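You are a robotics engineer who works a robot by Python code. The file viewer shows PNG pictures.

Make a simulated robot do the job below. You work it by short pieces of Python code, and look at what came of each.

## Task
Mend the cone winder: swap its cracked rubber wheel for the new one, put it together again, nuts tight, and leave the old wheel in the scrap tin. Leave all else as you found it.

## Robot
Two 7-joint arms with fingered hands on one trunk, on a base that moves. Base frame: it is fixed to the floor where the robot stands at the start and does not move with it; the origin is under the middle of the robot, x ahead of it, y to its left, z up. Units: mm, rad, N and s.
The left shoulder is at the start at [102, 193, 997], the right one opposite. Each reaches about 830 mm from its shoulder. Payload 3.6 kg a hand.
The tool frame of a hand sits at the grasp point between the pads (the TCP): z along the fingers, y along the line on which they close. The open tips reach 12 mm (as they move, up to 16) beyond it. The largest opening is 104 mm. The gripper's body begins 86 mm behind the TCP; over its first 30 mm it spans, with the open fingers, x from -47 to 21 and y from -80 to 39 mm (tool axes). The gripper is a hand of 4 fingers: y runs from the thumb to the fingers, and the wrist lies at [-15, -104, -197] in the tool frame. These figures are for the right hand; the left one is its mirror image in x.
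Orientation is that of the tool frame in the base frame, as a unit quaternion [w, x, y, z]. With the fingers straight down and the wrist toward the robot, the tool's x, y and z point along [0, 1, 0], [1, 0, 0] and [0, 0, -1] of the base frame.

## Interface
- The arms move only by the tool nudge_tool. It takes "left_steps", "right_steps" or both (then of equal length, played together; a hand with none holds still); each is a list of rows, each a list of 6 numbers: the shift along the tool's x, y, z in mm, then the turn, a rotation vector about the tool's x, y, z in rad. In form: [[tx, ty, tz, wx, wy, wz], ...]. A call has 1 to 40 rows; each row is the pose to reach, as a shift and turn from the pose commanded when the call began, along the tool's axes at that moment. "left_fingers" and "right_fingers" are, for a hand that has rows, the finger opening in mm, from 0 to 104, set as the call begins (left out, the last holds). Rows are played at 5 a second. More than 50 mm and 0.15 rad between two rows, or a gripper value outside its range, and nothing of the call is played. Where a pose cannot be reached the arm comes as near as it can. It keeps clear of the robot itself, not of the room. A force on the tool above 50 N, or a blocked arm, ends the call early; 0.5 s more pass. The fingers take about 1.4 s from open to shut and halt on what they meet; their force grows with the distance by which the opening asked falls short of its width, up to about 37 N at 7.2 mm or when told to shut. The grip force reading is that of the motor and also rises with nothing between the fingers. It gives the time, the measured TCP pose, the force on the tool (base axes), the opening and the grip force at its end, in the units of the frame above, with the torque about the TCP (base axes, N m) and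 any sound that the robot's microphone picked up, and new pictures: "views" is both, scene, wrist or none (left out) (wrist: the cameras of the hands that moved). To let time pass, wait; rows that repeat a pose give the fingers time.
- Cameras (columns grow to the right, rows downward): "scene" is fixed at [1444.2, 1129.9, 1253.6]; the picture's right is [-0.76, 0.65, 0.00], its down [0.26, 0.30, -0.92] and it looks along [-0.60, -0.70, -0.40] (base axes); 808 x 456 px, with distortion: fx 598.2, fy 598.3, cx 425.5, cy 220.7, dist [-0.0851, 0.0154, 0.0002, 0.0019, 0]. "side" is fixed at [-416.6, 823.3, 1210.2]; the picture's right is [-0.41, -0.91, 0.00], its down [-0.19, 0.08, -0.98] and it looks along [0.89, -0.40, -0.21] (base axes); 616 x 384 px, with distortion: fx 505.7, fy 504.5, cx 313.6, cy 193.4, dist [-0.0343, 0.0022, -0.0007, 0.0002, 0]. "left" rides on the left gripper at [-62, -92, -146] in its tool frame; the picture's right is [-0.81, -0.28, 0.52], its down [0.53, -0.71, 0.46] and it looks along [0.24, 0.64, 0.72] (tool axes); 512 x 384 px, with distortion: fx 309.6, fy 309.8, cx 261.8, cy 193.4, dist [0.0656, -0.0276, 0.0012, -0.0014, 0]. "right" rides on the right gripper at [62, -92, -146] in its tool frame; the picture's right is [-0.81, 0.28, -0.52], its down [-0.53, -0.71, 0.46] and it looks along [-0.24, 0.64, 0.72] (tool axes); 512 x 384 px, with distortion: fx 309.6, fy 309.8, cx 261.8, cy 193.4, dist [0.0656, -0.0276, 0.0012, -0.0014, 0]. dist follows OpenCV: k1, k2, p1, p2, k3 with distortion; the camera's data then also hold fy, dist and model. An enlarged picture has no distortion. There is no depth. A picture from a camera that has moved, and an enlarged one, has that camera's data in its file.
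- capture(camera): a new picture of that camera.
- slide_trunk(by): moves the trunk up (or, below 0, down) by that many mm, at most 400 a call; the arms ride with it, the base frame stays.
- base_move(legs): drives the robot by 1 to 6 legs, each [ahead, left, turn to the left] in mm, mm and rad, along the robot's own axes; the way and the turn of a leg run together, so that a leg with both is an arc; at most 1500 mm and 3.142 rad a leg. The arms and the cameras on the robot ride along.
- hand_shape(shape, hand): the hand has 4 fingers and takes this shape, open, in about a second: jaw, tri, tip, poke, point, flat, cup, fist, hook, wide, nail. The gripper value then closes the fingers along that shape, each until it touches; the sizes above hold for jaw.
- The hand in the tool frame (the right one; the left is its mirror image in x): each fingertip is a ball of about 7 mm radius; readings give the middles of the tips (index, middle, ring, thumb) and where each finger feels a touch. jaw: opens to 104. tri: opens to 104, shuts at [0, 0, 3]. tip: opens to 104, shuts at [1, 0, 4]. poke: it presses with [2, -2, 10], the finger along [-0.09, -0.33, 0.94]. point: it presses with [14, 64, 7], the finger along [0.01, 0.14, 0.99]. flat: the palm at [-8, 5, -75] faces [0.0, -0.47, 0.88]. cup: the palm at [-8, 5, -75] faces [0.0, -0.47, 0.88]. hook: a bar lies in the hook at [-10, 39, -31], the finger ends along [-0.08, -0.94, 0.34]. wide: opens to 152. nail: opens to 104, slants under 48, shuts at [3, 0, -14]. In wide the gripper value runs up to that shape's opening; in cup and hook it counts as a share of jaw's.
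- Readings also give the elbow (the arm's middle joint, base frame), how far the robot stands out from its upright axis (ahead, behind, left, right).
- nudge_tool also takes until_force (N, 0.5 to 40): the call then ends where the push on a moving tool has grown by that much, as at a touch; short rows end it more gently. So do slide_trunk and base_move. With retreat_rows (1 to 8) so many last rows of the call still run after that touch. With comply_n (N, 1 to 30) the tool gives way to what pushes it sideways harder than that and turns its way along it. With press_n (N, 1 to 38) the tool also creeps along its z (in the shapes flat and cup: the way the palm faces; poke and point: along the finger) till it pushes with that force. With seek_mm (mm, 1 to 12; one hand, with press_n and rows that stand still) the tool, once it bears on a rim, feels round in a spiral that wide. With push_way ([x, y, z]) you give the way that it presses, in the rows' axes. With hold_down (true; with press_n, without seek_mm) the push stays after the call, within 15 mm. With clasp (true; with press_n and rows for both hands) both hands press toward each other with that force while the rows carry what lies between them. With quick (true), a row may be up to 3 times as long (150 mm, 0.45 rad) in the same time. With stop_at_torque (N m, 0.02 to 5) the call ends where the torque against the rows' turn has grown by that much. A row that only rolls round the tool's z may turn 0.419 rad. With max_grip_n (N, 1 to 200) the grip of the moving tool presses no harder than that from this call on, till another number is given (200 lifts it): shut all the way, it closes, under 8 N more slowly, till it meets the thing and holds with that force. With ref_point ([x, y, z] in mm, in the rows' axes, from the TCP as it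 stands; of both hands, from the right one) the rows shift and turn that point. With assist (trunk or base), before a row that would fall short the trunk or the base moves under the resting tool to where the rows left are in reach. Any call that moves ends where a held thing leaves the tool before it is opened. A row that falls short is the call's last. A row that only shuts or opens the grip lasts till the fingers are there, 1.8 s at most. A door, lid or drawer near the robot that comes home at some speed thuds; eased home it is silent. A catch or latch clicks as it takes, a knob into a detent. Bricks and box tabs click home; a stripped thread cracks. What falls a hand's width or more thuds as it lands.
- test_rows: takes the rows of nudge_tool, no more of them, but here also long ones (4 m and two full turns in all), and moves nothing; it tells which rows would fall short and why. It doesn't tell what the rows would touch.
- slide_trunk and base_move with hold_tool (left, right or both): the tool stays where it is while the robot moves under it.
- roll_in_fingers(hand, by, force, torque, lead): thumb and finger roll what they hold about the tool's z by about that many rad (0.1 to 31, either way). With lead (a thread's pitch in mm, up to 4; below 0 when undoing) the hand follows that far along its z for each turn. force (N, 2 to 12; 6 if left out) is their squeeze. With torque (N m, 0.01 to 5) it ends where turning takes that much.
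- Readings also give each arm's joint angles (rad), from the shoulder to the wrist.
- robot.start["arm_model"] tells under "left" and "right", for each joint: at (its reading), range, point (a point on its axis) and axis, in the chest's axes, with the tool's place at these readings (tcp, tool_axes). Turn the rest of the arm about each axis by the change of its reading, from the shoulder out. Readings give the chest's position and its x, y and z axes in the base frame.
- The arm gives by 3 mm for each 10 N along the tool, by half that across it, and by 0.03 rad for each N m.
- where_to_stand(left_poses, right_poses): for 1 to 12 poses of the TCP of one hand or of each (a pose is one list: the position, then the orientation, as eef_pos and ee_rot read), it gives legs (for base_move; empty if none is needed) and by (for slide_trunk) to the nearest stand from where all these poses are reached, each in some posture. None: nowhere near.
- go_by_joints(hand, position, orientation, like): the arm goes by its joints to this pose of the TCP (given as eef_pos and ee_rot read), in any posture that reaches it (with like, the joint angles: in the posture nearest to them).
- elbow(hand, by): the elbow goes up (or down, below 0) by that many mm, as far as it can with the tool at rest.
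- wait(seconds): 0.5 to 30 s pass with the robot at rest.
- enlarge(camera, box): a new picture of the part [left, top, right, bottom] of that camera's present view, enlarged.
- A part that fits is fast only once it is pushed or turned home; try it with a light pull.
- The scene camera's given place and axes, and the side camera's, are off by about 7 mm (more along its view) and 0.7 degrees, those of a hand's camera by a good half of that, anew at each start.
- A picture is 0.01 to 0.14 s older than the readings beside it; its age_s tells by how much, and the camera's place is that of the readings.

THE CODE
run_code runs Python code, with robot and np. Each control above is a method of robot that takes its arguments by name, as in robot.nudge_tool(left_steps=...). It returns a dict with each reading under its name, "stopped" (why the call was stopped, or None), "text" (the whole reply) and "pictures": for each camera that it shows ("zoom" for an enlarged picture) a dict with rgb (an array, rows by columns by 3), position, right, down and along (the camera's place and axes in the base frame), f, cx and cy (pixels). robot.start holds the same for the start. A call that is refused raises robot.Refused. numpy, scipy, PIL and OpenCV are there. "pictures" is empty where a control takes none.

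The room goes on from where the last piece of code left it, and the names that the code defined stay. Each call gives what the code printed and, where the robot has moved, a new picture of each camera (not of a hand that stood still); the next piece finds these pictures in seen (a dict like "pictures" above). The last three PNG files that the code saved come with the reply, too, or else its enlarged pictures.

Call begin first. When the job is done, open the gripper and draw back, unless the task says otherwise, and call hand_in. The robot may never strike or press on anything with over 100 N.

Request:
begin()

```text
The code runs in /workdir/runs/start0.
clock: 0.0
left_eef_pos: [364.4, 376.8, 1040.1]
left_ee_rot: [0.0, 0.707, 0.707, 0.0]
left_wrist_force: [0.5, -1.1, -1.2]
left_moment: [-0.03, -0.01, 0.02]
left_width: 103.7
left_gripper_force: 0.1
left_shape: jaw
left_fingertips: [[-6.3, 59.2, 3.3], [11.1, 58.3, 3.5], [27.7, 59.6, -0.5], [-0.3, -58.7, 2.9]]
left_joint angles: [0.766, 1.538, 0.902, 2.1, 1.733, -1.892, 0.532]
left_elbow: [114.3, 506.1, 1013.1]
right_eef_pos: [484.8, -2.4, 970.3]
right_ee_rot: [0.001, 0.706, 0.708, 0.0]
right_wrist_force: [0.1, -0.7, 0.2]
right_moment: [0.0, -0.03, 0.0]
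right_width: 103.6
right_gripper_force: 0.1
right_shape: jaw
right_fingertips: [[6.2, 57.7, 3.4], [-10.6, 59.9, 4.1], [-27.9, 59.7, 0.2], [0.1, -58.9, 1.2]]
right_joint angles: [2.334, 0.36, -1.084, 2.018, 1.19, -2.011, 1.445]
right_elbow: [399.8, -278.5, 1040.2]
trunk travel left (down, up): [-225.0, 311.0]
robot x, y, heading: [1.3, -0.1, -0.004]
stands out: [561.0, 294.0, 569.0, 346.0]
chest position: [86.3, -0.6, 1009.7]
chest axes: [[0.7872, 0.0, -0.6166], [0.0, 1.0, 0.0], [0.6166, 0.0, 0.7872]]
at 0 s; pictures: scene, right, left, side
```

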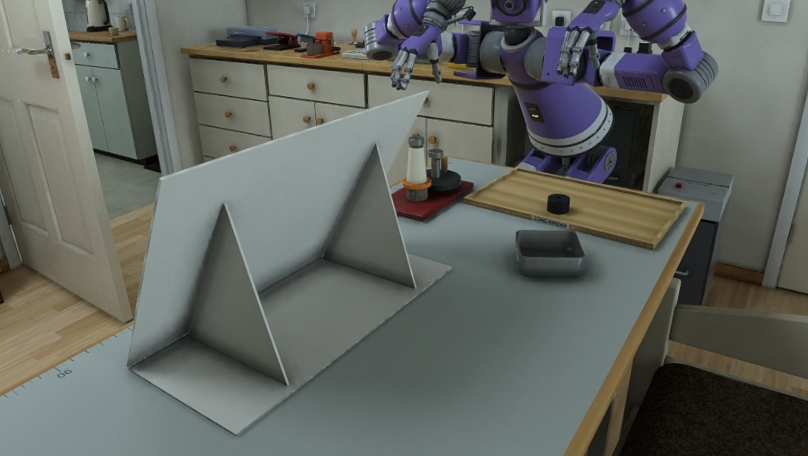

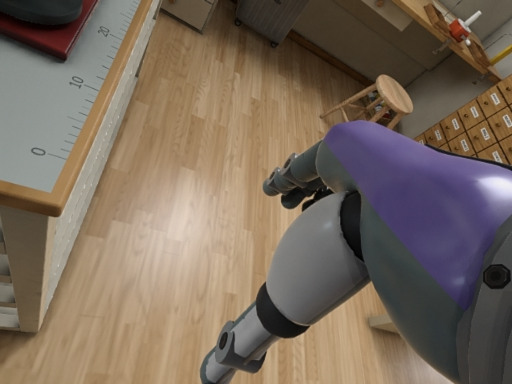

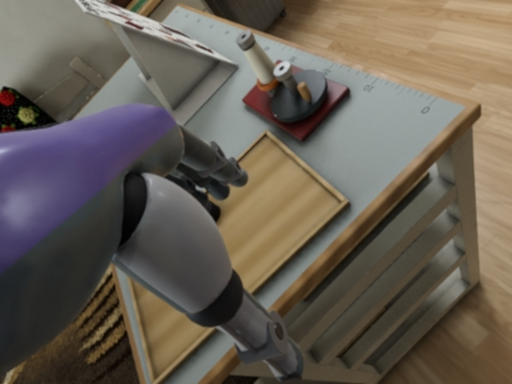

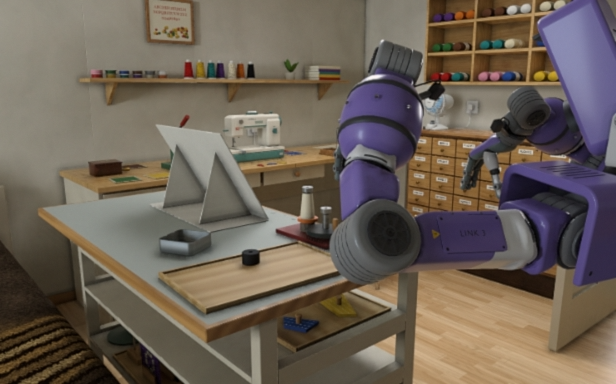

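```python
import numpy as np, cv2
from PIL import Image
print(robot.start.keys())
print(robot.start['arm_model'])
for k,v in robot.start['pictures'].items():
    print(k,{a:b for a,b in v.items() if a!='rgb'})
r=robot.enlarge(camera='scene',box=[370,120,490,230])
r2=robot.enlarge(camera='left',box=[220,10,370,150])
r3=robot.enlarge(camera='side',box=[260,170,360,260])
```

```text
dict_keys(['stopped', 'text', 'clock', 'left_eef_pos', 'left_ee_rot', 'left_wrist_force', 'left_moment', 'left_width', 'left_gripper_force', 'left_shape', 'left_fingertips', 'left_joint angles', 'left_elbow', 'right_eef_pos', 'right_ee_rot', 'right_wrist_force', 'right_moment', 'right_width', 'right_gripper_force', 'right_shape', 'right_fingertips', 'right_joint angles', 'right_elbow', 'trunk travel left (down, up)', 'robot x, y, heading', 'stands out', 'chest position', 'chest axes', 'pictures', 'arm_model'])
{'left': {'at': [0.7655, 1.53764, 0.90234, 2.09911, 1.73241, -1.89281, 0.5325], 'range': [[-1.15192, 2.96706], [-0.40143, 2.56563], [-2.56563, 2.56563], [0.03491, 2.51327], [-2.86234, 2.86234], [-2.00713, 2.00713], [-3.00197, 3.00197]], 'point': [[20.0, 124.6, 0.0], [20.0, 192.6, 0.0], [22.2, 286.2, -2.2], [24.3, 505.2, 21.6], [14.7, 486.4, 115.9], [-3.9, 392.1, 286.5], [49.3, 392.1, 272.3]], 'axis': [[0.0, -1.0, 0.0], [0.721, 0.0, 0.6929], [-0.023, -0.9995, 0.0239], [0.995, -0.0205, 0.0973], [0.0951, 0.4813, -0.8714], [-0.1315, -0.8616, -0.4903], [-0.9661, 0.0006, 0.2581]], 'slides': [False, False, False, False, False, False, False], 'tcp': [199.9, 377.0, 195.6], 'tool_axes': [[0.0006, 1.0, -0.0003], [0.7875, -0.0003, 0.6163], [0.6163, -0.0006, -0.7875]]}, 'right': {'at': [2.3342, 0.35971, -1.0835, 2.01778, 1.19049, -2.0101, 1.44496], 'range': [[-1.15192, 2.96706], [-0.40143, 2.56563], [-2.56563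, 2.56563], [0.03491, 2.51327], [-2.86234, 2.86234], [-2.00713, 2.00713], [-3.00197, 3.00197]], 'point': [[20.0, -124.6, 0.0], [20.0, -192.6, 0.0], [83.3, -225.6, 60.6], [228.1, -278.3, 218.0], [209.5, -194.4, 262.2], [134.7, -18.5, 305.2], [187.9, -18.5, 291.0]], 'axis': [[0.0, -1.0, 0.0], [0.6914, 0.0, -0.7225], [0.6763, -0.352, 0.6471], [-0.73, -0.4383, 0.5244], [-0.3816, 0.8979, 0.2193], [0.2555, -0.1256, 0.9586], [0.9663, -0.0001, -0.2575]], 'slides': [False, False, False, False, False, False, False], 'tcp': [338.6, -3.5, 214.3], 'tool_axes': [[0.0001, 1.0, 0.0], [0.7872, -0.0001, 0.6167], [0.6167, 0.0, -0.7872]]}}
scene {'position': array([1444.2, 1129.9, 1253.6]), 'right': array([-0.7584,  0.6518,  0.    ]), 'down': array([ 0.2591,  0.3014, -0.9176]), 'along': array([-0.5981, -0.6959, -0.3975]), 'f': 598.2, 'cx': 425.5, 'cy': 220.7, 'fy': 598.3, 'dist': array([-0.0851,  0.0154,  0.0002,  0.0019,  0.    ]), 'model': 'radial', 'age_s': 0.038}
right {'position': array([ 391.9,   59.9, 1116. ]), 'right': array([ 0.2741, -0.8102,  0.5181]), 'down': array([-0.7126, -0.5328, -0.4564]), 'along': array([ 0.6459, -0.2441, -0.7233]), 'f': 309.6, 'cx': 261.8, 'cy': 193.4, 'fy': 309.8, 'dist': array([ 0.0656, -0.0276,  0.0012, -0.0014,  0.    ]), 'model': 'radial', 'age_s': 0.044}
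left {'position': array([ 272. ,  314.1, 1186.5]), 'right': array([-0.2761, -0.8109, -0.5159]), 'down': array([-0.713 ,  0.5328, -0.4558]), 'along': array([ 0.6446,  0.242 , -0.7252]), 'f': 309.6, 'cx': 261.8, 'cy': 193.4, 'fy': 309.8, 'dist': array([ 0.0656, -0.0276,  0.0012, -0.0014,  0.    ]), 'model': 'radial', 'age_s': 0.055}
side {'position': array([-416.6,  823.3, 1210.2]), 'right': array([-0.4066, -0.9136,  0.    ]), 'down': array([-0.1903,  0.0847, -0.9781]), 'along': array([ 0.8936, -0.3977, -0.2083]), 'f': 505.7, 'cx': 313.6, 'cy': 193.4, 'fy': 504.5, 'dist': array([-0.0343,  0.0022, -0.0007,  0.0002,  0.    ]), 'model': 'radial', 'age_s': 0.032}
at 0 s; pictures: 002_zoom.png, 003_zoom.png, 004_zoom.png
```

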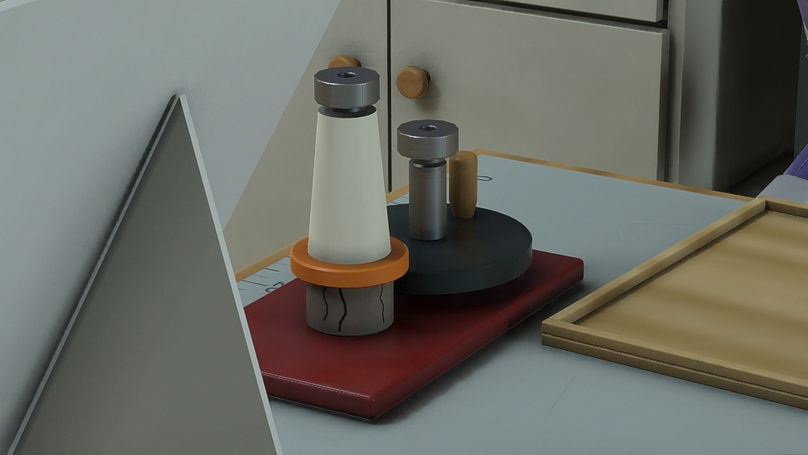

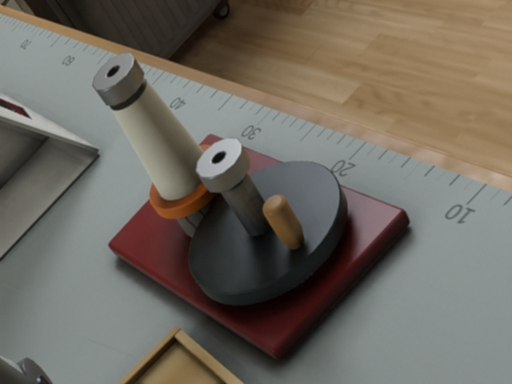

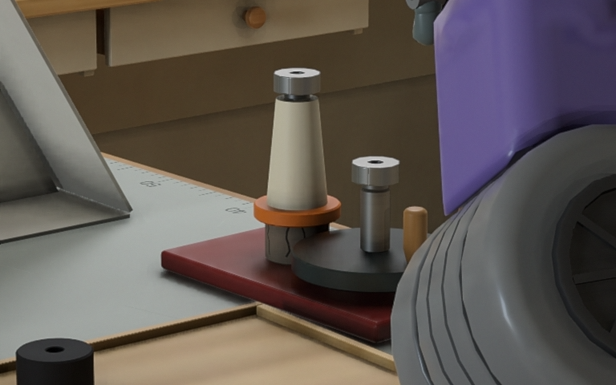

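```python
from scipy.spatial.transform import Rotation as Rot
def ray(p,u,v):
    fx=p['f']; fy=p.get('fy',fx)
    if 'dist' in p and p['dist'] is not None and np.any(np.array(p['dist'])!=0):
        K=np.array([[fx,0,p['cx']],[0,fy,p['cy']],[0,0,1.]])
        x,y=cv2.undistortPoints(np.array([[[u,v]]],float),K,np.array(p['dist'],float))[0,0]
    else:
        x=(u-p['cx'])/fx; y=(v-p['cy'])/fy
    d=np.array(p['right'])*x+np.array(p['down'])*y+np.array(p['along'])
    return np.array(p['position'],float), d/np.linalg.norm(d)
def proj(p,X):
    X=np.atleast_2d(np.array(X,float))-np.array(p['position'])
    c=np.stack([X@np.array(p['right']),X@np.array(p['down']),X@np.array(p['along'])],1)
    fx=p['f']; fy=p.get('fy',fx)
    K=np.array([[fx,0,p['cx']],[0,fy,p['cy']],[0,0,1.]])
    d=np.array(p['dist'],float) if ('dist' in p and p['dist'] is not None) else np.zeros(5)
    uv,_=cv2.projectPoints(c,np.zeros(3),np.zeros(3),K,d)
    return uv[:,0,:].squeeze()
def tri(*obs):
    A=np.zeros((3,3));b=np.zeros(3);rs=[]
    for p,u,v in obs:
        o,d=ray(p,u,v);M=np.eye(3)-np.outer(d,d);A+=M;b+=M@o;rs.append((o,M))
    X=np.linalg.solve(A,b)
    return X.round(1),[round(float(np.linalg.norm(M@(X-o))),1) for o,M in rs]
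def onz(p,u,v,z):
    o,d=ray(p,u,v); return (o+d*(z-o[2])/d[2]).round(1)
zs,zl,zd=r['pictures']['zoom'],r2['pictures']['zoom'],r3['pictures']['zoom']
print({a:b for a,b in zs.items() if a!='rgb'})
print('nut1',tri((zs,347,75),(zl,113,71),(zd,297,73)))
print('nut2',tri((zs,428,127),(zl,218,157),(zd,375,162)))
print('handle',tri((zs,463,153),(zl,274,204),(zd,415,209)))
print('base corner',tri((zs,376,402),(zl,110,245),(zd,162,253)))
print('base corner2',tri((zs,583,261),(zl,277,349),(zd,378,322)))
S=robot.start['pictures']
print('wheel',tri((S['scene'],559,197),(S['side'],250,251)))
print('tin',tri((S['scene'],550,243),(S['side'],186,237)))
print('board top',tri((S['scene'],428,92),(S['side'],219,133)),tri((S['scene'],160,178),(S['side'],155,125)))
print('board bot',tri((S['scene'],452,267),(S['side'],214,231)))
print('table corner',tri((S['scene'],704,203),(S['side'],207,328)))
```

```text
{'position': array([1444.2, 1129.9, 1253.6]), 'right': array([-0.7584,  0.6518,  0.    ]), 'down': array([ 0.2591,  0.3014, -0.9176]), 'along': array([-0.5981, -0.6959, -0.3975]), 'f': 2467.8, 'cx': 385.5, 'cy': 416.7, 'age_s': 0.038}
nut1 (array([766.1, 319.2, 957.4]), [3.6, 6.4, 6.1])
nut2 (array([699.2, 297.9, 915.1]), [4.0, 6.1, 6.2])
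handle (array([666.6, 287.2, 892.9]), [4.3, 5.9, 5.8])
base corner (array([812.5, 391.3, 839.1]), [1.8, 5.8, 5.4])
base corner2 (array([626.2, 329.4, 841.2]), [2.3, 4.9, 4.9])
wheel (array([599.3, 521.4, 859.8]), [2.4, 2.4])
tin (array([763. , 630.6, 858.6]), [1.6, 1.6])
board top (array([ 905.1,  508. , 1089.5]), [0.6, 0.6]) (array([1307.2,  623. , 1087.2]), [0.9, 0.9])
board bot (array([884.4, 538.8, 826.6]), [2.7, 2.7])
table corner (array([337.2, 675.3, 828.8]), [0.8, 0.8])
at 0 s; pictures: none, as the robot has not moved
```

```python
def ortho(p,z,x0,x1,y0,y1,s=1.0,grid=100):
    xs=np.arange(x1,x0,-s); ys=np.arange(y1,y0,-s)
    XX,YY=np.meshgrid(xs,ys,indexing='ij')
    P=np.stack([XX.ravel(),YY.ravel(),np.full(XX.size,z)],1)
    X=P-np.array(p['position'])
    c=np.stack([X@np.array(p['right']),X@np.array(p['down']),X@np.array(p['along'])],1)
    x=c[:,0]/c[:,2];y=c[:,1]/c[:,2]
    d=np.array(p['dist'],float) if ('dist' in p and p['dist'] is not None) else np.zeros(5)
    r2=x*x+y*y; k=1+d[0]*r2+d[1]*r2**2+d[4]*r2**3
    xd=x*k+2*d[2]*x*y+d[3]*(r2+2*x*x); yd=y*k+d[2]*(r2+2*y*y)+2*d[3]*x*y
    u=p['f']*xd+p['cx']; v=p.get('fy',p['f'])*yd+p['cy']
    bad=(c[:,2]<=0)|(r2>1.5); u[bad]=-1;v[bad]=-1
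    im=cv2.remap(np.ascontiguousarray(p['rgb']),u.reshape(XX.shape).astype(np.float32),v.reshape(XX.shape).astype(np.float32),cv2.INTER_LINEAR)
    if grid:
        for gx in np.arange(np.ceil(x0/grid)*grid,x1,grid):
            r_=int((x1-gx)/s); cv2.line(im,(0,r_),(im.shape[1],r_),(255,255,0),1); cv2.putText(im,str(int(gx)),(2,r_-2),0,0.35,(255,255,0))
        for gy in np.arange(np.ceil(y0/grid)*grid,y1,grid):
            c_=int((y1-gy)/s); cv2.line(im,(c_,0),(c_,im.shape[0]),(255,255,0),1); cv2.putText(im,str(int(gy)),(c_+2,10),0,0.35,(255,255,0))
    return im
def save(im,name): Image.fromarray(im).save(name)
a=ortho(S['scene'],826,200,1600,-100,1100,2);b=ortho(S['left'],826,200,1600,-100,1100,2)
save(np.hstack([a,b]),'map.png')
```

```text
at 0 s; pictures: map.png
```

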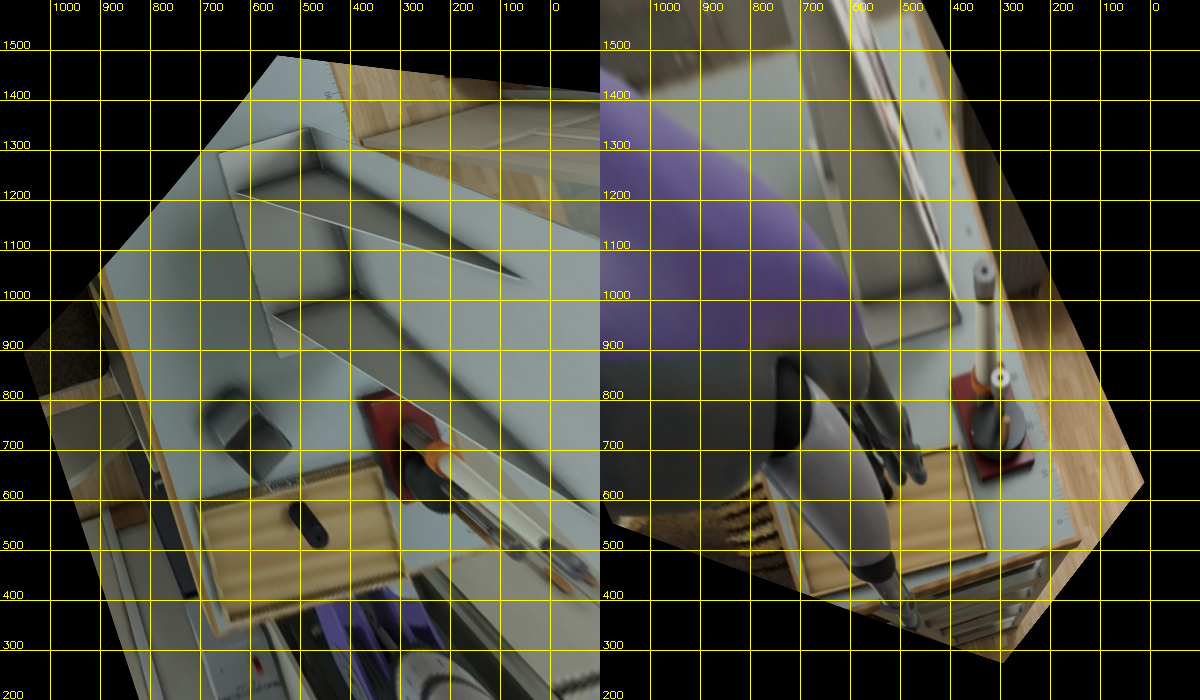

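```python
a=ortho(S['right'],0,-600,2600,-2200,1000,5,grid=200);b=ortho(S['left'],0,-600,2600,-2200,1000,5,grid=200)
save(np.hstack([a,b]),'map.png')
print(robot.start['text'])
```

```text
clock: 0.0
left_eef_pos: [364.4, 376.8, 1040.1]
left_ee_rot: [0.0, 0.707, 0.707, 0.0]
left_wrist_force: [0.5, -1.1, -1.2]
left_moment: [-0.03, -0.01, 0.02]
left_width: 103.7
left_gripper_force: 0.1
left_shape: jaw
left_fingertips: [[-6.3, 59.2, 3.3], [11.1, 58.3, 3.5], [27.7, 59.6, -0.5], [-0.3, -58.7, 2.9]]
left_joint angles: [0.766, 1.538, 0.902, 2.1, 1.733, -1.892, 0.532]
left_elbow: [114.3, 506.1, 1013.1]
right_eef_pos: [484.8, -2.4, 970.3]
right_ee_rot: [0.001, 0.706, 0.708, 0.0]
right_wrist_force: [0.1, -0.7, 0.2]
right_moment: [0.0, -0.03, 0.0]
right_width: 103.6
right_gripper_force: 0.1
right_shape: jaw
right_fingertips: [[6.2, 57.7, 3.4], [-10.6, 59.9, 4.1], [-27.9, 59.7, 0.2], [0.1, -58.9, 1.2]]
right_joint angles: [2.334, 0.36, -1.084, 2.018, 1.19, -2.011, 1.445]
right_elbow: [399.8, -278.5, 1040.2]
trunk travel left (down, up): [-225.0, 311.0]
robot x, y, heading: [1.3, -0.1, -0.004]
stands out: [561.0, 294.0, 569.0, 346.0]
chest position: [86.3, -0.6, 1009.7]
chest axes: [[0.7872, 0.0, -0.6166], [0.0, 1.0, 0.0], [0.6166, 0.0, 0.7872]]
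at 0 s; pictures: map.png
```

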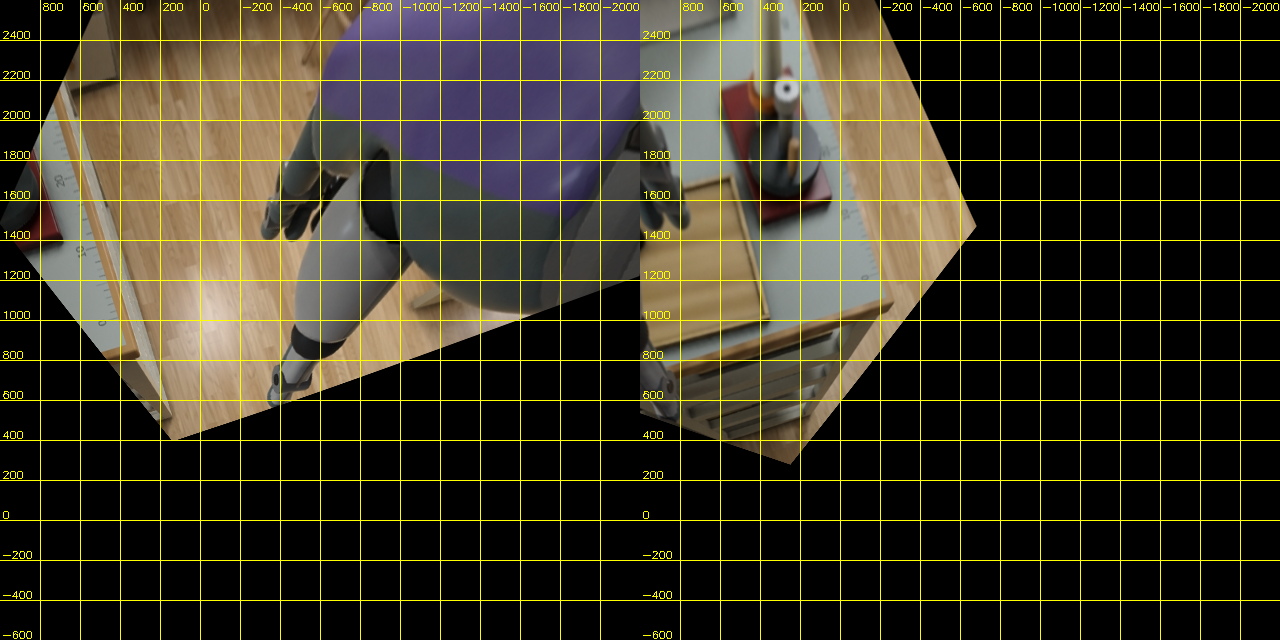

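```python
a=ortho(S['scene'],0,-1600,1800,-2600,1000,6,grid=200);b=ortho(S['side'],0,-1000,2400,-2600,1000,6,grid=200)
save(np.hstack([a,b]),'map.png')
print(onz(S['scene'],130,322,0),onz(S['scene'],22,262,0),onz(S['side'],550,350,0),onz(S['right'],370,322,0))
r=robot.enlarge(camera='side',box=[300,150,616,384])
r=robot.enlarge(camera='scene',box=[440,0,760,220])
```

```text
[ 1065.  -1063.4     0. ] [ 1322.4 -1936.      0. ] [ 1089.7 -1061.5     0. ] [ 1077.9 -1070.1     0. ]
at 0 s; pictures: map.png
```

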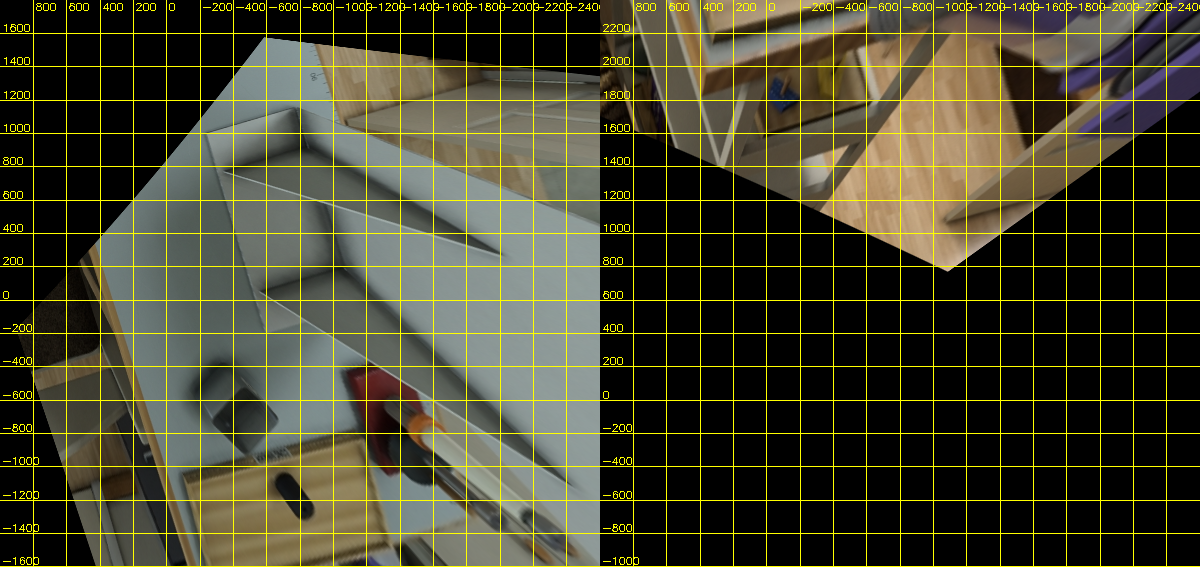

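```python
def show(r,h=None):
    print('stopped:',r['stopped'],'| clock',r['clock'],'| base',r['robot x, y, heading'])
    for hh in (['left','right'] if h is None else [h]):
        print(hh,r[hh+'_eef_pos'],r[hh+'_ee_rot'],'F',r[hh+'_wrist_force'],'M',r[hh+'_moment'],'w',r[hh+'_width'],'g',r[hh+'_gripper_force'],'elb',r[hh+'_elbow'])
r=robot.slide_trunk(by=170); print(r['text'])
r=robot.base_move(legs=[[0,-380,0],[700,0,0]]); show(r)
```

```text
clock: 2.8
left_eef_pos: [364.9, 376.2, 1209.9]
left_ee_rot: [0.0, 0.707, 0.707, 0.0]
left_wrist_force: [0.3, -0.4, -0.2]
left_moment: [0.01, -0.02, 0.01]
left_width: 103.7
left_gripper_force: 0.0
left_shape: jaw
left_fingertips: [[-6.3, 59.2, 3.3], [11.1, 58.3, 3.5], [27.7, 59.6, -0.5], [-0.3, -58.7, 2.9]]
left_joint angles: [0.848, 1.646, 0.524, 2.026, 1.737, -1.738, 0.499]
left_elbow: [79.0, 502.7, 1205.1]
right_eef_pos: [484.4, -4.2, 1139.1]
right_ee_rot: [-0.002, 0.707, 0.707, -0.002]
right_wrist_force: [0.0, -0.1, 0.3]
right_moment: [0.01, -0.03, -0.01]
right_width: 103.6
right_gripper_force: 0.0
right_shape: jaw
right_fingertips: [[6.2, 57.7, 3.4], [-10.6, 59.9, 4.1], [-27.9, 59.7, 0.2], [0.1, -58.9, 1.2]]
right_joint angles: [2.124, 0.33, -1.037, 1.906, 1.103, -2.011, 1.318]
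right_elbow: [373.7, -270.7, 1191.7]
trunk travel left (down, up): [-395.0, 141.0]
robot x, y, heading: [1.3, -0.1, -0.004]
stands out: [561.0, 260.0, 569.0, 337.0]
chest position: [54.2, 0.1, 1171.3]
chest axes: [[0.8776, 0.0, -0.4794], [0.0, 1.0, 0.0], [0.4794, 0.0, 0.8776]]
stopped: stopped in leg 1: the robot was blocked (the scanner: something stands in the base's way); the commanded pose is now the measured one | clock 8.9 | base [-0.0, -167.3, -0.009]
left [367.4, 207.7, 1210.2] [0.001, 0.71, 0.704, 0.002] F [-0.6, 0.6, -0.7] M [-0.01, -0.02, 0.03] w 103.7 g 0.1 elb [86.0, 332.3, 1208.2]
right [483.2, -174.7, 1138.8] [-0.001, 0.709, 0.705, -0.001] F [-0.6, -0.2, 1.0] M [0.0, 0.02, 0.0] w 103.6 g 0.0 elb [370.7, -440.2, 1191.2]
at 9 s; pictures: scene, right, left, side
```

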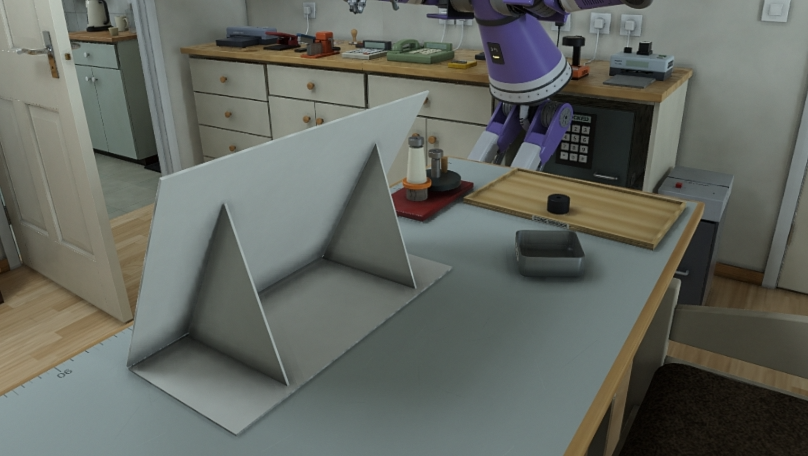

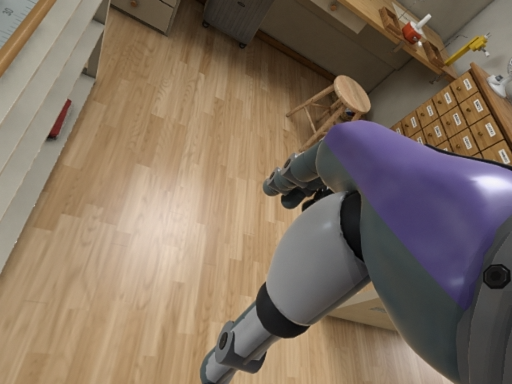

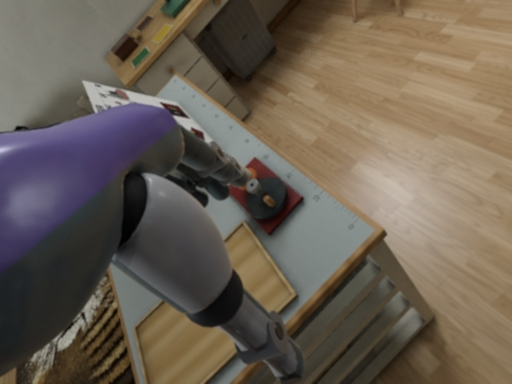

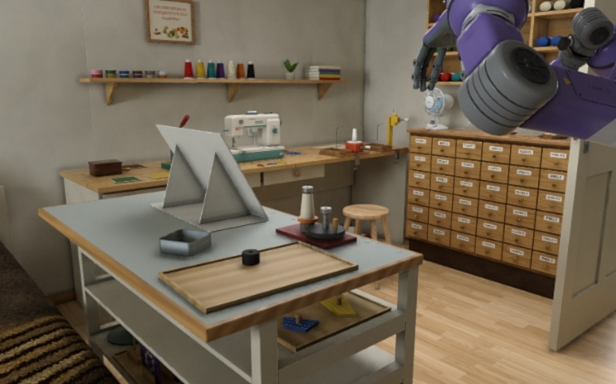

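```python
import time
last=r
def upd(r):
    global last
    if 'left_eef_pos' in r: last=r
    return r
def q2R(q): return Rot.from_quat([q[1],q[2],q[3],q[0]]).as_matrix()
def R2q(R):
    x,y,z,w=Rot.from_matrix(R).as_quat(); return [float(w),float(x),float(y),float(z)]
def pose(h): return np.array(last[h+'_eef_pos'],float),q2R(last[h+'_ee_rot'])
def Rz(a): return Rot.from_rotvec([0,0,a]).as_matrix()
RD=np.array([[0,1,0],[1,0,0],[0,0,-1.]]).T
def down(yaw): return Rz(yaw)@RD
def mkrows(h,p1,R1=None,step=40,astep=0.12,p0=None,R0=None,nmin=1):
    pp,RR=pose(h)
    if p0 is None: p0=pp
    if R0 is None: R0=RR
    if R1 is None: R1=R0
    d=R0.T@(np.array(p1,float)-p0); w=Rot.from_matrix(R0.T@R1).as_rotvec()
    n=max(nmin,int(np.ceil(max(np.linalg.norm(d)/step,np.linalg.norm(w)/astep))))
    return [[float(x) for x in np.r_[d*(i+1)/n,w*(i+1)/n]] for i in range(n)]
def goto(h,p1,R1=None,step=40,astep=0.12,fingers=None,hold=0,**kw):
    rows=mkrows(h,p1,R1,step,astep); rows+= [rows[-1]]*hold
    assert len(rows)<=40,len(rows)
    a={h+'_steps':rows}
    if fingers is not None: a[h+'_fingers']=fingers
    return upd(robot.nudge_tool(**a,**kw))
def test(h,p1,R1=None):
    rows=mkrows(h,p1,R1,60,0.2)
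    return robot.test_rows(**{h+'_steps':rows})['text']
CAM={'right':(np.array([62,-92,-146.]),np.array([[-0.81,0.28,-0.52],[-0.53,-0.71,0.46],[-0.24,0.64,0.72]])),
     'left':(np.array([-62,-92,-146.]),np.array([[-0.81,-0.28,0.52],[0.53,-0.71,0.46],[0.24,0.64,0.72]]))}
for yaw in (-1.2,-1.6,-2.0,-2.4):
    print(yaw,test('right',[330,-560,1140],down(yaw)))
```

```text
-1.2 right hand would fall short: row 6, 7 (row 6: joint 1, 6 at its end (1 is at the shoulder); short by 47.0 mm and 0.14 rad; another posture of the arm reaches the last pose; with assist the robot looks for a place from which the rows are in reach)
right fingertips at the last pose, as now bent (base frame): [[357.0, -611.0, 1138.0], [341.0, -618.0, 1137.0], [326.0, -624.0, 1141.0], [309.0, -504.0, 1139.0]]
-1.6 right hand would fall short: row 6, 7, 8 (row 6: joint 1, 6 at its end (1 is at the shoulder); short by 36.0 mm and 0.14 rad; another posture of the arm reaches the last pose; with assist the robot looks for a place from which the rows are in reach)
right fingertips at the last pose, as now bent (base frame): [[335.0, -617.0, 1138.0], [318.0, -618.0, 1137.0], [301.0, -617.0, 1141.0], [332.0, -500.0, 1139.0]]
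-2.0 right hand would fall short: row 7, 8, 9, 10 (row 7: joint 1, 6 at its end (1 is at the shoulder); short by 38.0 mm and 0.192 rad; another posture of the arm reaches the last pose; with assist the robot looks for a place from which the rows are in reach)
right fingertips at the last pose, as now bent (base frame): [[312.0, -615.0, 1138.0], [296.0, -608.0, 1137.0], [280.0, -601.0, 1141.0], [355.0, -506.0, 1139.0]]
-2.4 right hand would fall short: row 7, 8, 9, 10, 11, 12 (row 7: joint 1, 6 at its end (1 is at the shoulder); short by 6.0 mm and 0.035 rad; another posture of the arm reaches the last pose; with assist the robot looks for a place from which the rows are in reach)
right fingertips at the last pose, as now bent (base frame): [[292.0, -603.0, 1138.0], [279.0, -591.0, 1137.0], [268.0, -578.0, 1141.0], [374.0, -520.0, 1139.0]]
at 9 s; pictures: scene, side
```

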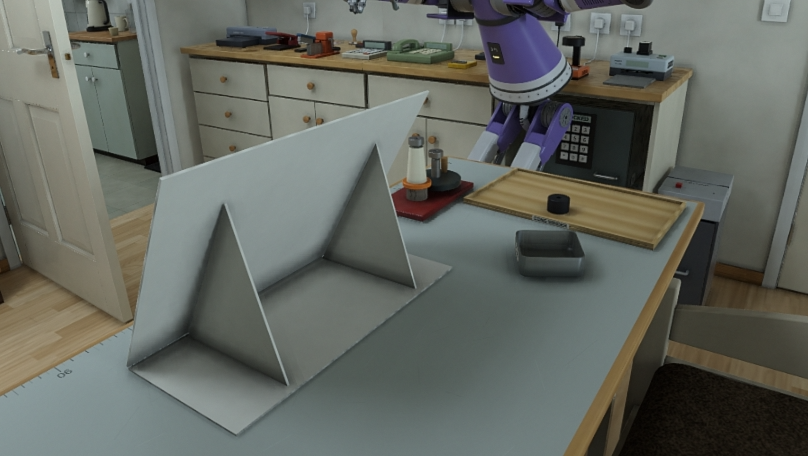

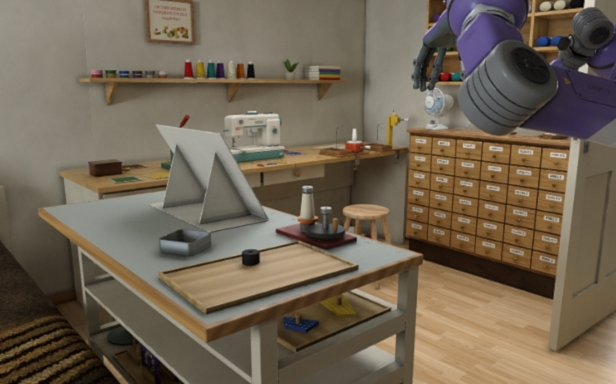

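```python
from scipy.optimize import least_squares
AM=robot.start['arm_model']
def fk_chest(h,q,pts=False):
    m=AM[h]; R=np.eye(3); t=np.zeros(3); P=[]
    for i in range(7):
        a=np.array(m['axis'][i]);a=a/np.linalg.norm(a);p=np.array(m['point'][i])
        P.append(R@p+t)
        Ri=Rot.from_rotvec(a*(q[i]-m['at'][i])).as_matrix()
        t=R@(p-Ri@p)+t; R=R@Ri
    T=np.array(m['tool_axes']).T
    U,_,V=np.linalg.svd(T);T=U@V
    if pts: return R@np.array(m['tcp'])+t,R@T,np.array(P)
    return R@np.array(m['tcp'])+t,R@T
def chest(r=None):
    r=r or last
    return np.array(r['chest position']),np.array(r['chest axes']).T
def fk(h,q,ch=None):
    c,C=ch or chest(); p,R,P=fk_chest(h,q,True)
    return c+C@p,C@R,c+P@C.T
for h in ('left','right'):
    p,R,P=fk(h,last[h+'_joint angles']); print(p.round(1),np.round(R2q(R),3),last[h+'_eef_pos'],last[h+'_ee_rot']);print(P.round())
print(last['chest axes'],last['chest position'])
```

```text
[ 366.8  207.  1210.4] [0.001 0.71  0.705 0.001] [367.4, 207.7, 1210.2] [0.001, 0.71, 0.704, 0.002]
[[  72.  -44. 1162.]
 [  73.   24. 1162.]
 [  71.  118. 1169.]
 [  85.  334. 1207.]
 [ 147.  316. 1279.]
 [ 262.  223. 1407.]
 [ 295.  222. 1363.]]
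[ 484.  -174.2 1140. ] [-0.002  0.709  0.705 -0.001] [483.2, -174.7, 1138.8] [-0.001, 0.709, 0.705, -0.001]
[[  70. -293. 1162.]
 [  70. -361. 1162.]
 [ 158. -392. 1167.]
 [ 371. -440. 1194.]
 [ 394. -360. 1244.]
 [ 380. -189. 1338.]
 [ 413. -189. 1294.]]
[[0.8776, -0.0063, -0.4793], [0.0072, 1.0, 0.0], [0.4793, -0.0035, 0.8776]] [53.7, -168.0, 1171.7]
at 9 s; pictures: none, as the robot has not moved
```

```python
def lims(h,m=0.05):
    a=np.array(AM[h]['range']); return a[:,0]+m,a[:,1]-m
def ik(h,p,R,q0=None,ch=None,m=0.05):
    lo,hi=lims(h,m); q0=np.clip(np.array(last[h+'_joint angles'] if q0 is None else q0),lo+1e-3,hi-1e-3)
    ch=ch or chest()
    def f(q):
        pp,RR,_=fk(h,q,ch); return np.r_[(pp-p)/100,Rot.from_matrix(RR@R.T).as_rotvec()*2,(q-q0)*0.003]
    s=least_squares(f,q0,bounds=(lo,hi)); e=f(s.x)
    return s.x,np.linalg.norm(e[:3])*100,np.linalg.norm(e[3:6])/2
def camof(h,p,R):
    o,A=CAM[h]; return p+R@o,(R@A.T)   # columns right,down,along
def lookq(h,T,Cpos,px=None,q0=None,wpos=1.0,wq=0.15,ch=None):
    if px is None: px=(170,120) if h=='right' else (350,120)
    lo,hi=lims(h,0.12); q0=np.clip(np.array(last[h+'_joint angles'] if q0 is None else q0),lo+1e-3,hi-1e-3)
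    dc=np.array([(px[0]-261.8)/309.6,(px[1]-193.4)/309.6,1]);dc/=np.linalg.norm(dc)
    ch=ch or chest()
    def f(q):
        p,R,P=fk(h,q,ch); c,A=camof(h,p,R); d=np.array(T)-c; d/=np.linalg.norm(d)
        return np.r_[(A@dc-d)*5,(c-Cpos)/100*wpos,(q-q0)*wq]
    s=least_squares(f,q0,bounds=(lo,hi)); p,R,P=fk(h,s.x,ch)
    print('q',s.x.round(2),'tcp',p.round(),'z',R[:,2].round(2),'y',R[:,1].round(2),'cam',camof(h,p,R)[0].round(),'err',np.linalg.norm(f(s.x)[:3]/5).round(3),'elbow',P[3].round(),'wrist',P[5].round())
    return s.x,p,R
q,p,R=lookq('right',[50,-650,0],np.array([450,-550,1300]),wpos=0.3)
print(test('right',p,R))
```

```text
q [ 2.85  0.88 -2.43  1.25  1.87 -1.89 -0.5 ] tcp [ 421. -634. 1111.] z [-0.7  -0.51 -0.49] y [ 0.41  0.27 -0.87] cam [ 449. -534. 1262.] err 0.009 elbow [ 236. -590. 1296.] wrist [ 525. -573. 1299.]
every row is in reach
right fingertips at the last pose, as now bent (base frame): [[439.0, -614.0, 1059.0], [449.0, -628.0, 1058.0], [461.0, -640.0, 1060.0], [395.0, -651.0, 1162.0]]
at 9 s; pictures: scene, side
```

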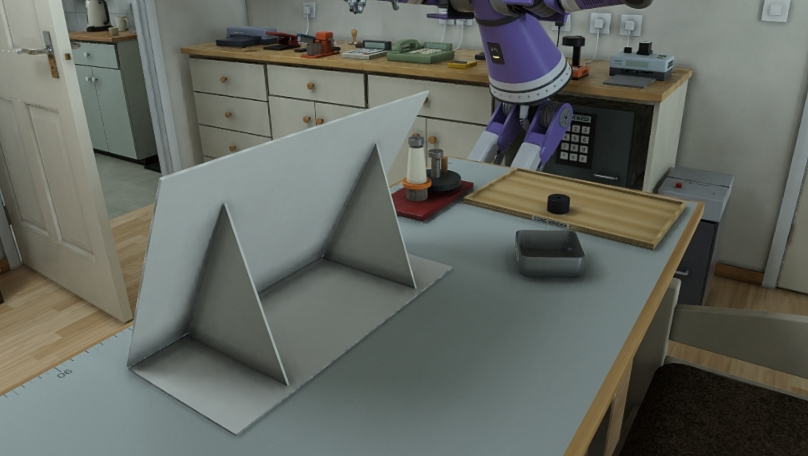

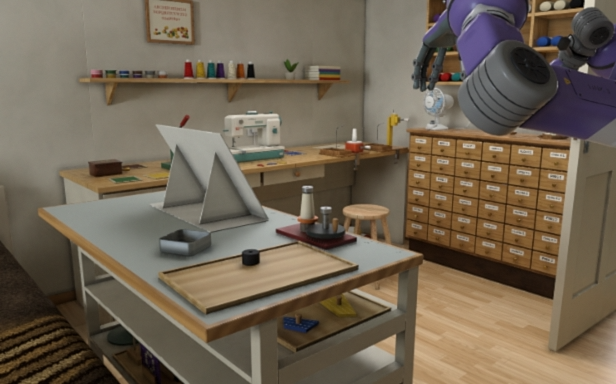

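```python
r=goto('right',p,R); show(r,'right'); print(r['right_joint angles'])
```

```text
stopped: None | clock 11.9 | base [-0.0, -167.3, -0.009]
right [420.6, -633.7, 1110.7] [-0.224, 0.398, 0.766, -0.452] F [0.3, 0.1, -0.1] M [-0.02, 0.0, -0.02] w 103.7 g 0.1 elb [238.9, -600.8, 1265.9]
[2.691, 0.958, -2.135, 1.251, 1.709, -2.014, -0.473]
at 12 s; pictures: scene, right, side
```

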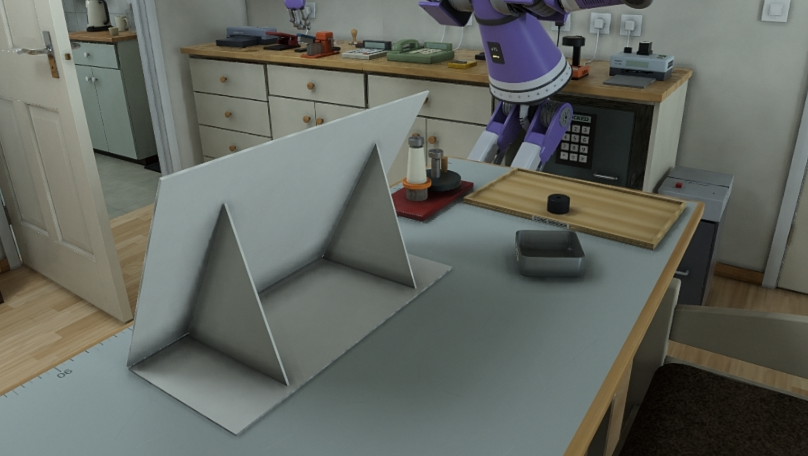

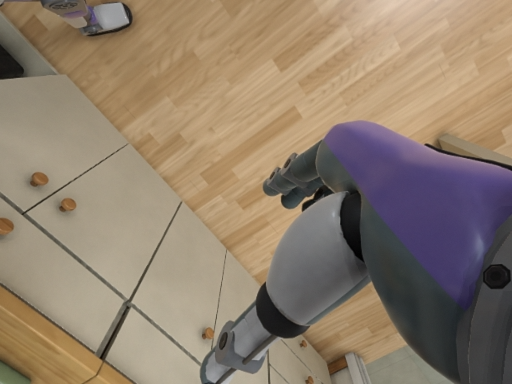

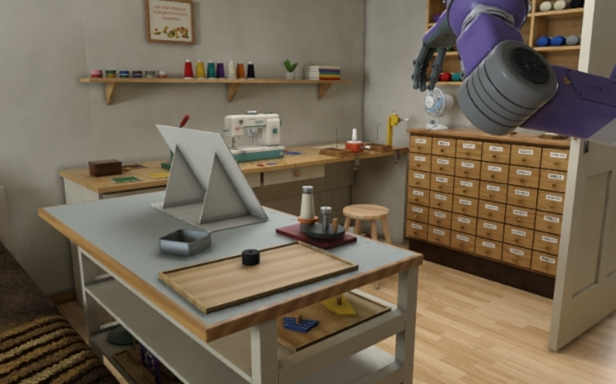

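```python
a=ortho(seen['right'],0,-800,1400,-2000,200,3.5,grid=200)
save(a,'map.png')
p=seen['right']
print([onz(p,*uv,0) for uv in [(65,75),(130,145),(182,203),(330,365),(130,15),(85,35),(440,140)]])
print(tri((p,39,179),(seen['scene'],433,140)),)
```

```text
[array([-228.7, -387.6,    0. ]), array([-136.6, -694.7,    0. ]), array([  -49.1, -1003.4,     0. ]), array([  333.8, -2242.1,     0. ]), array([  86.7, -287.6,    0. ]), array([ -90.3, -295.4,    0. ]), array([ 1078.4, -1087.7,     0. ])]
(array([ -92.8, -622.4,  592.9]), [7.8, 7.8])
at 12 s; pictures: map.png
```

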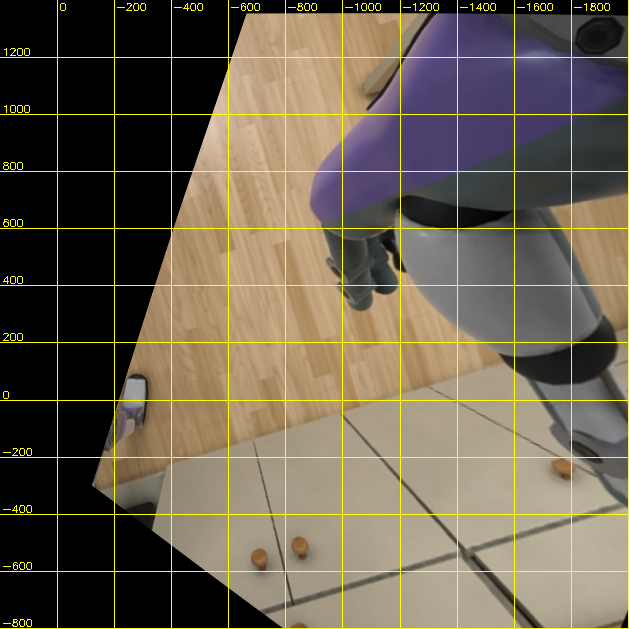

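```python
r=goto('right',[440,-330,1140],down(0.2)); show(r,'right'); print(r['right_joint angles'])
r=upd(robot.base_move(legs=[[330,-170,0],[550,-20,0]])); show(r)
```

```text
stopped: None | clock 14.5 | base [-0.0, -167.3, -0.009]
right [442.7, -327.7, 1140.9] [-0.001, 0.631, 0.776, 0.002] F [-0.8, -0.3, 0.0] M [0.01, 0.0, -0.03] w 103.7 g 0.0 elb [225.3, -615.9, 1258.2]
[2.615, 1.04, -1.548, 2.203, 1.555, -1.435, 0.99]
stopped: None | clock 19.9 | base [864.1, -359.6, -0.011]
left [1232.7, 14.5, 1209.9] [0.0, 0.711, 0.703, 0.001] F [0.1, -0.2, -1.1] M [0.01, 0.02, -0.04] w 103.7 g 0.1 elb [947.5, 145.1, 1206.2]
right [1306.8, -519.8, 1139.3] [-0.002, 0.632, 0.775, 0.001] F [0.6, 0.3, 0.7] M [-0.01, 0.0, 0.01] w 103.7 g 0.0 elb [1085.5, -808.5, 1260.9]
at 20 s; pictures: scene, right, left, side
```

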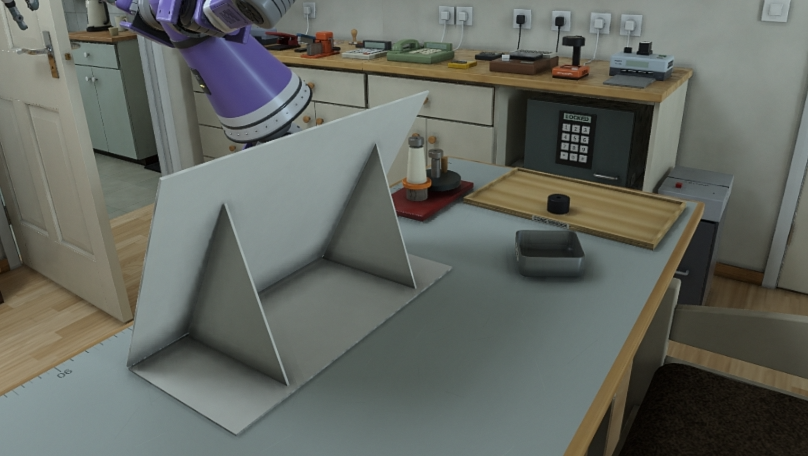

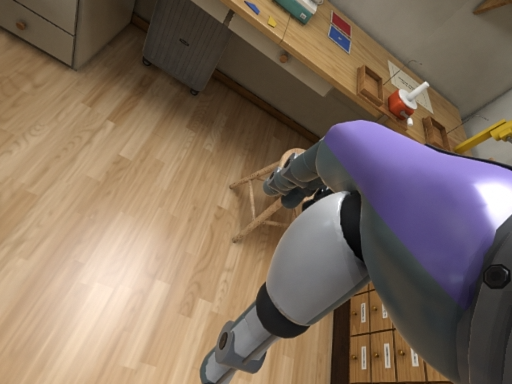

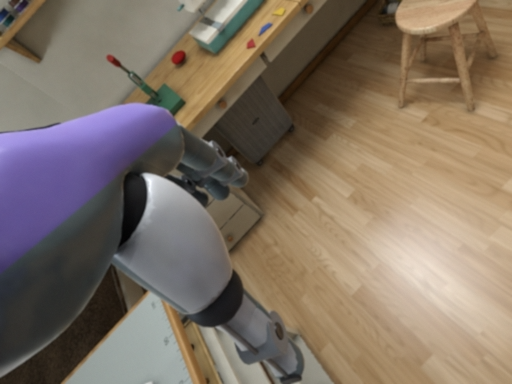

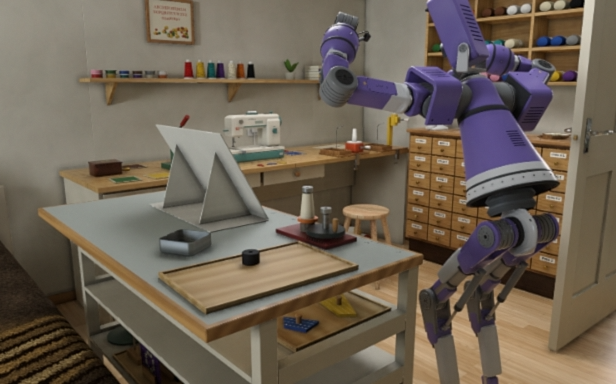

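```python
r=upd(robot.base_move(legs=[[0,0,1.87]])); show(r)
```

```text
stopped: None | clock 24.9 | base [861.7, -360.0, 1.884]
left [391.6, -129.5, 1209.5] [0.0, -0.156, 0.988, 0.001] F [0.4, -0.1, -0.2] M [0.01, -0.02, -0.02] w 103.7 g 0.1 elb [360.1, -435.5, 1205.0]
right [875.6, 113.1, 1140.8] [-0.002, -0.26, 0.966, 0.0] F [-0.3, -0.2, 0.3] M [0.01, -0.02, 0.0] w 103.7 g 0.1 elb [1215.5, -3.4, 1259.7]
at 25 s; pictures: scene, right, left, side
```

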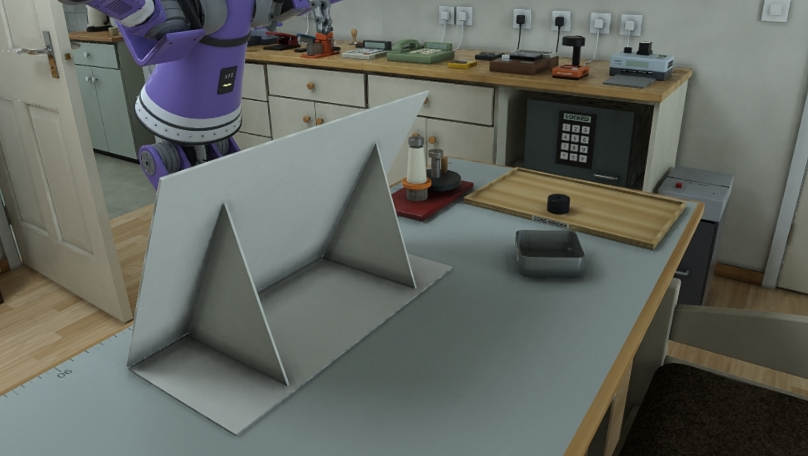

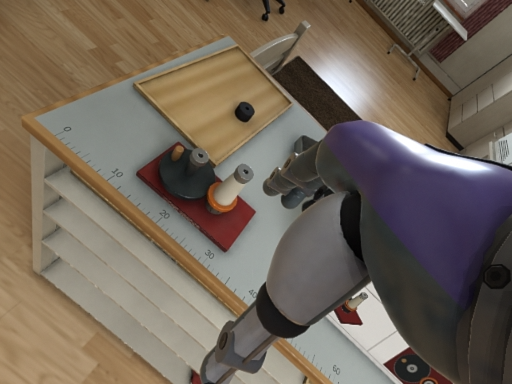

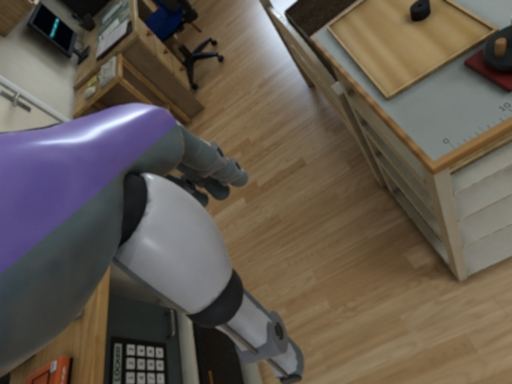

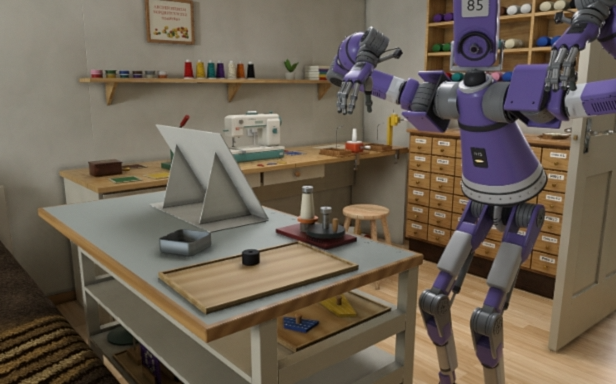

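```python
q,p,R=lookq('right',[1125,500,960],np.array([1200,0,1200]),wpos=0.5)
print(test('right',p,R))
```

```text
q [ 2.64  2.24 -1.61  2.2   1.36 -1.17  0.66] tcp [1236.  124. 1071.] z [-0.31  0.32 -0.89] y [0.29 0.93 0.23] cam [1199.    3. 1204.] err 0.007 elbow [1320. -285. 1069.] wrist [1281.  -40. 1217.]
every row is in reach
right fingertips at the last pose, as now bent (base frame): [[1247.0, 180.0, 1085.0], [1263.0, 178.0, 1078.0], [1279.0, 173.0, 1075.0], [1219.0, 70.0, 1056.0]]
at 25 s; pictures: scene, side
```

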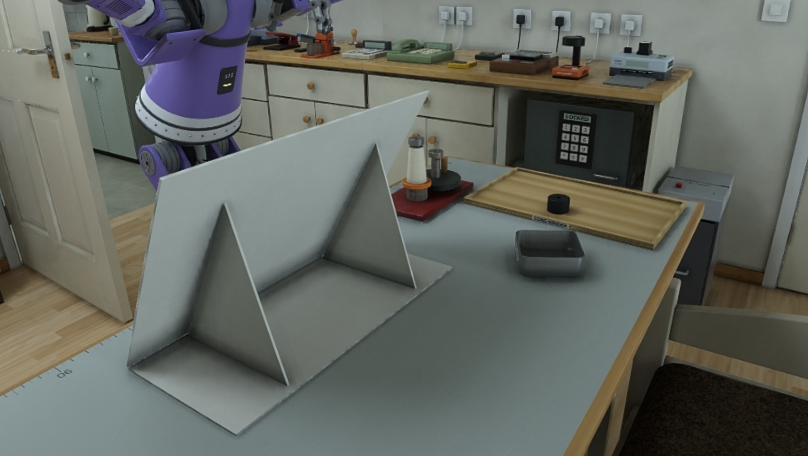

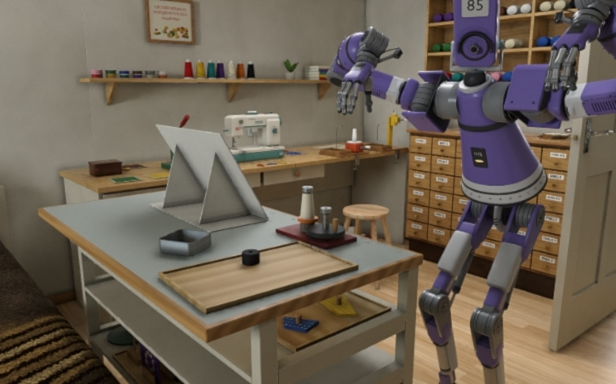

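```python
r=goto('right',p,R,views='wrist'); show(r,'right')
```

```text
stopped: None | clock 27.3 | base [861.7, -360.0, 1.884]
right [1238.2, 125.4, 1071.8] [-0.184, 0.124, 0.964, 0.144] F [0.1, -0.6, 0.5] M [-0.01, 0.03, -0.01] w 103.7 g 0.1 elb [1321.1, -293.0, 1086.2]
at 27 s; pictures: scene, right, side
```

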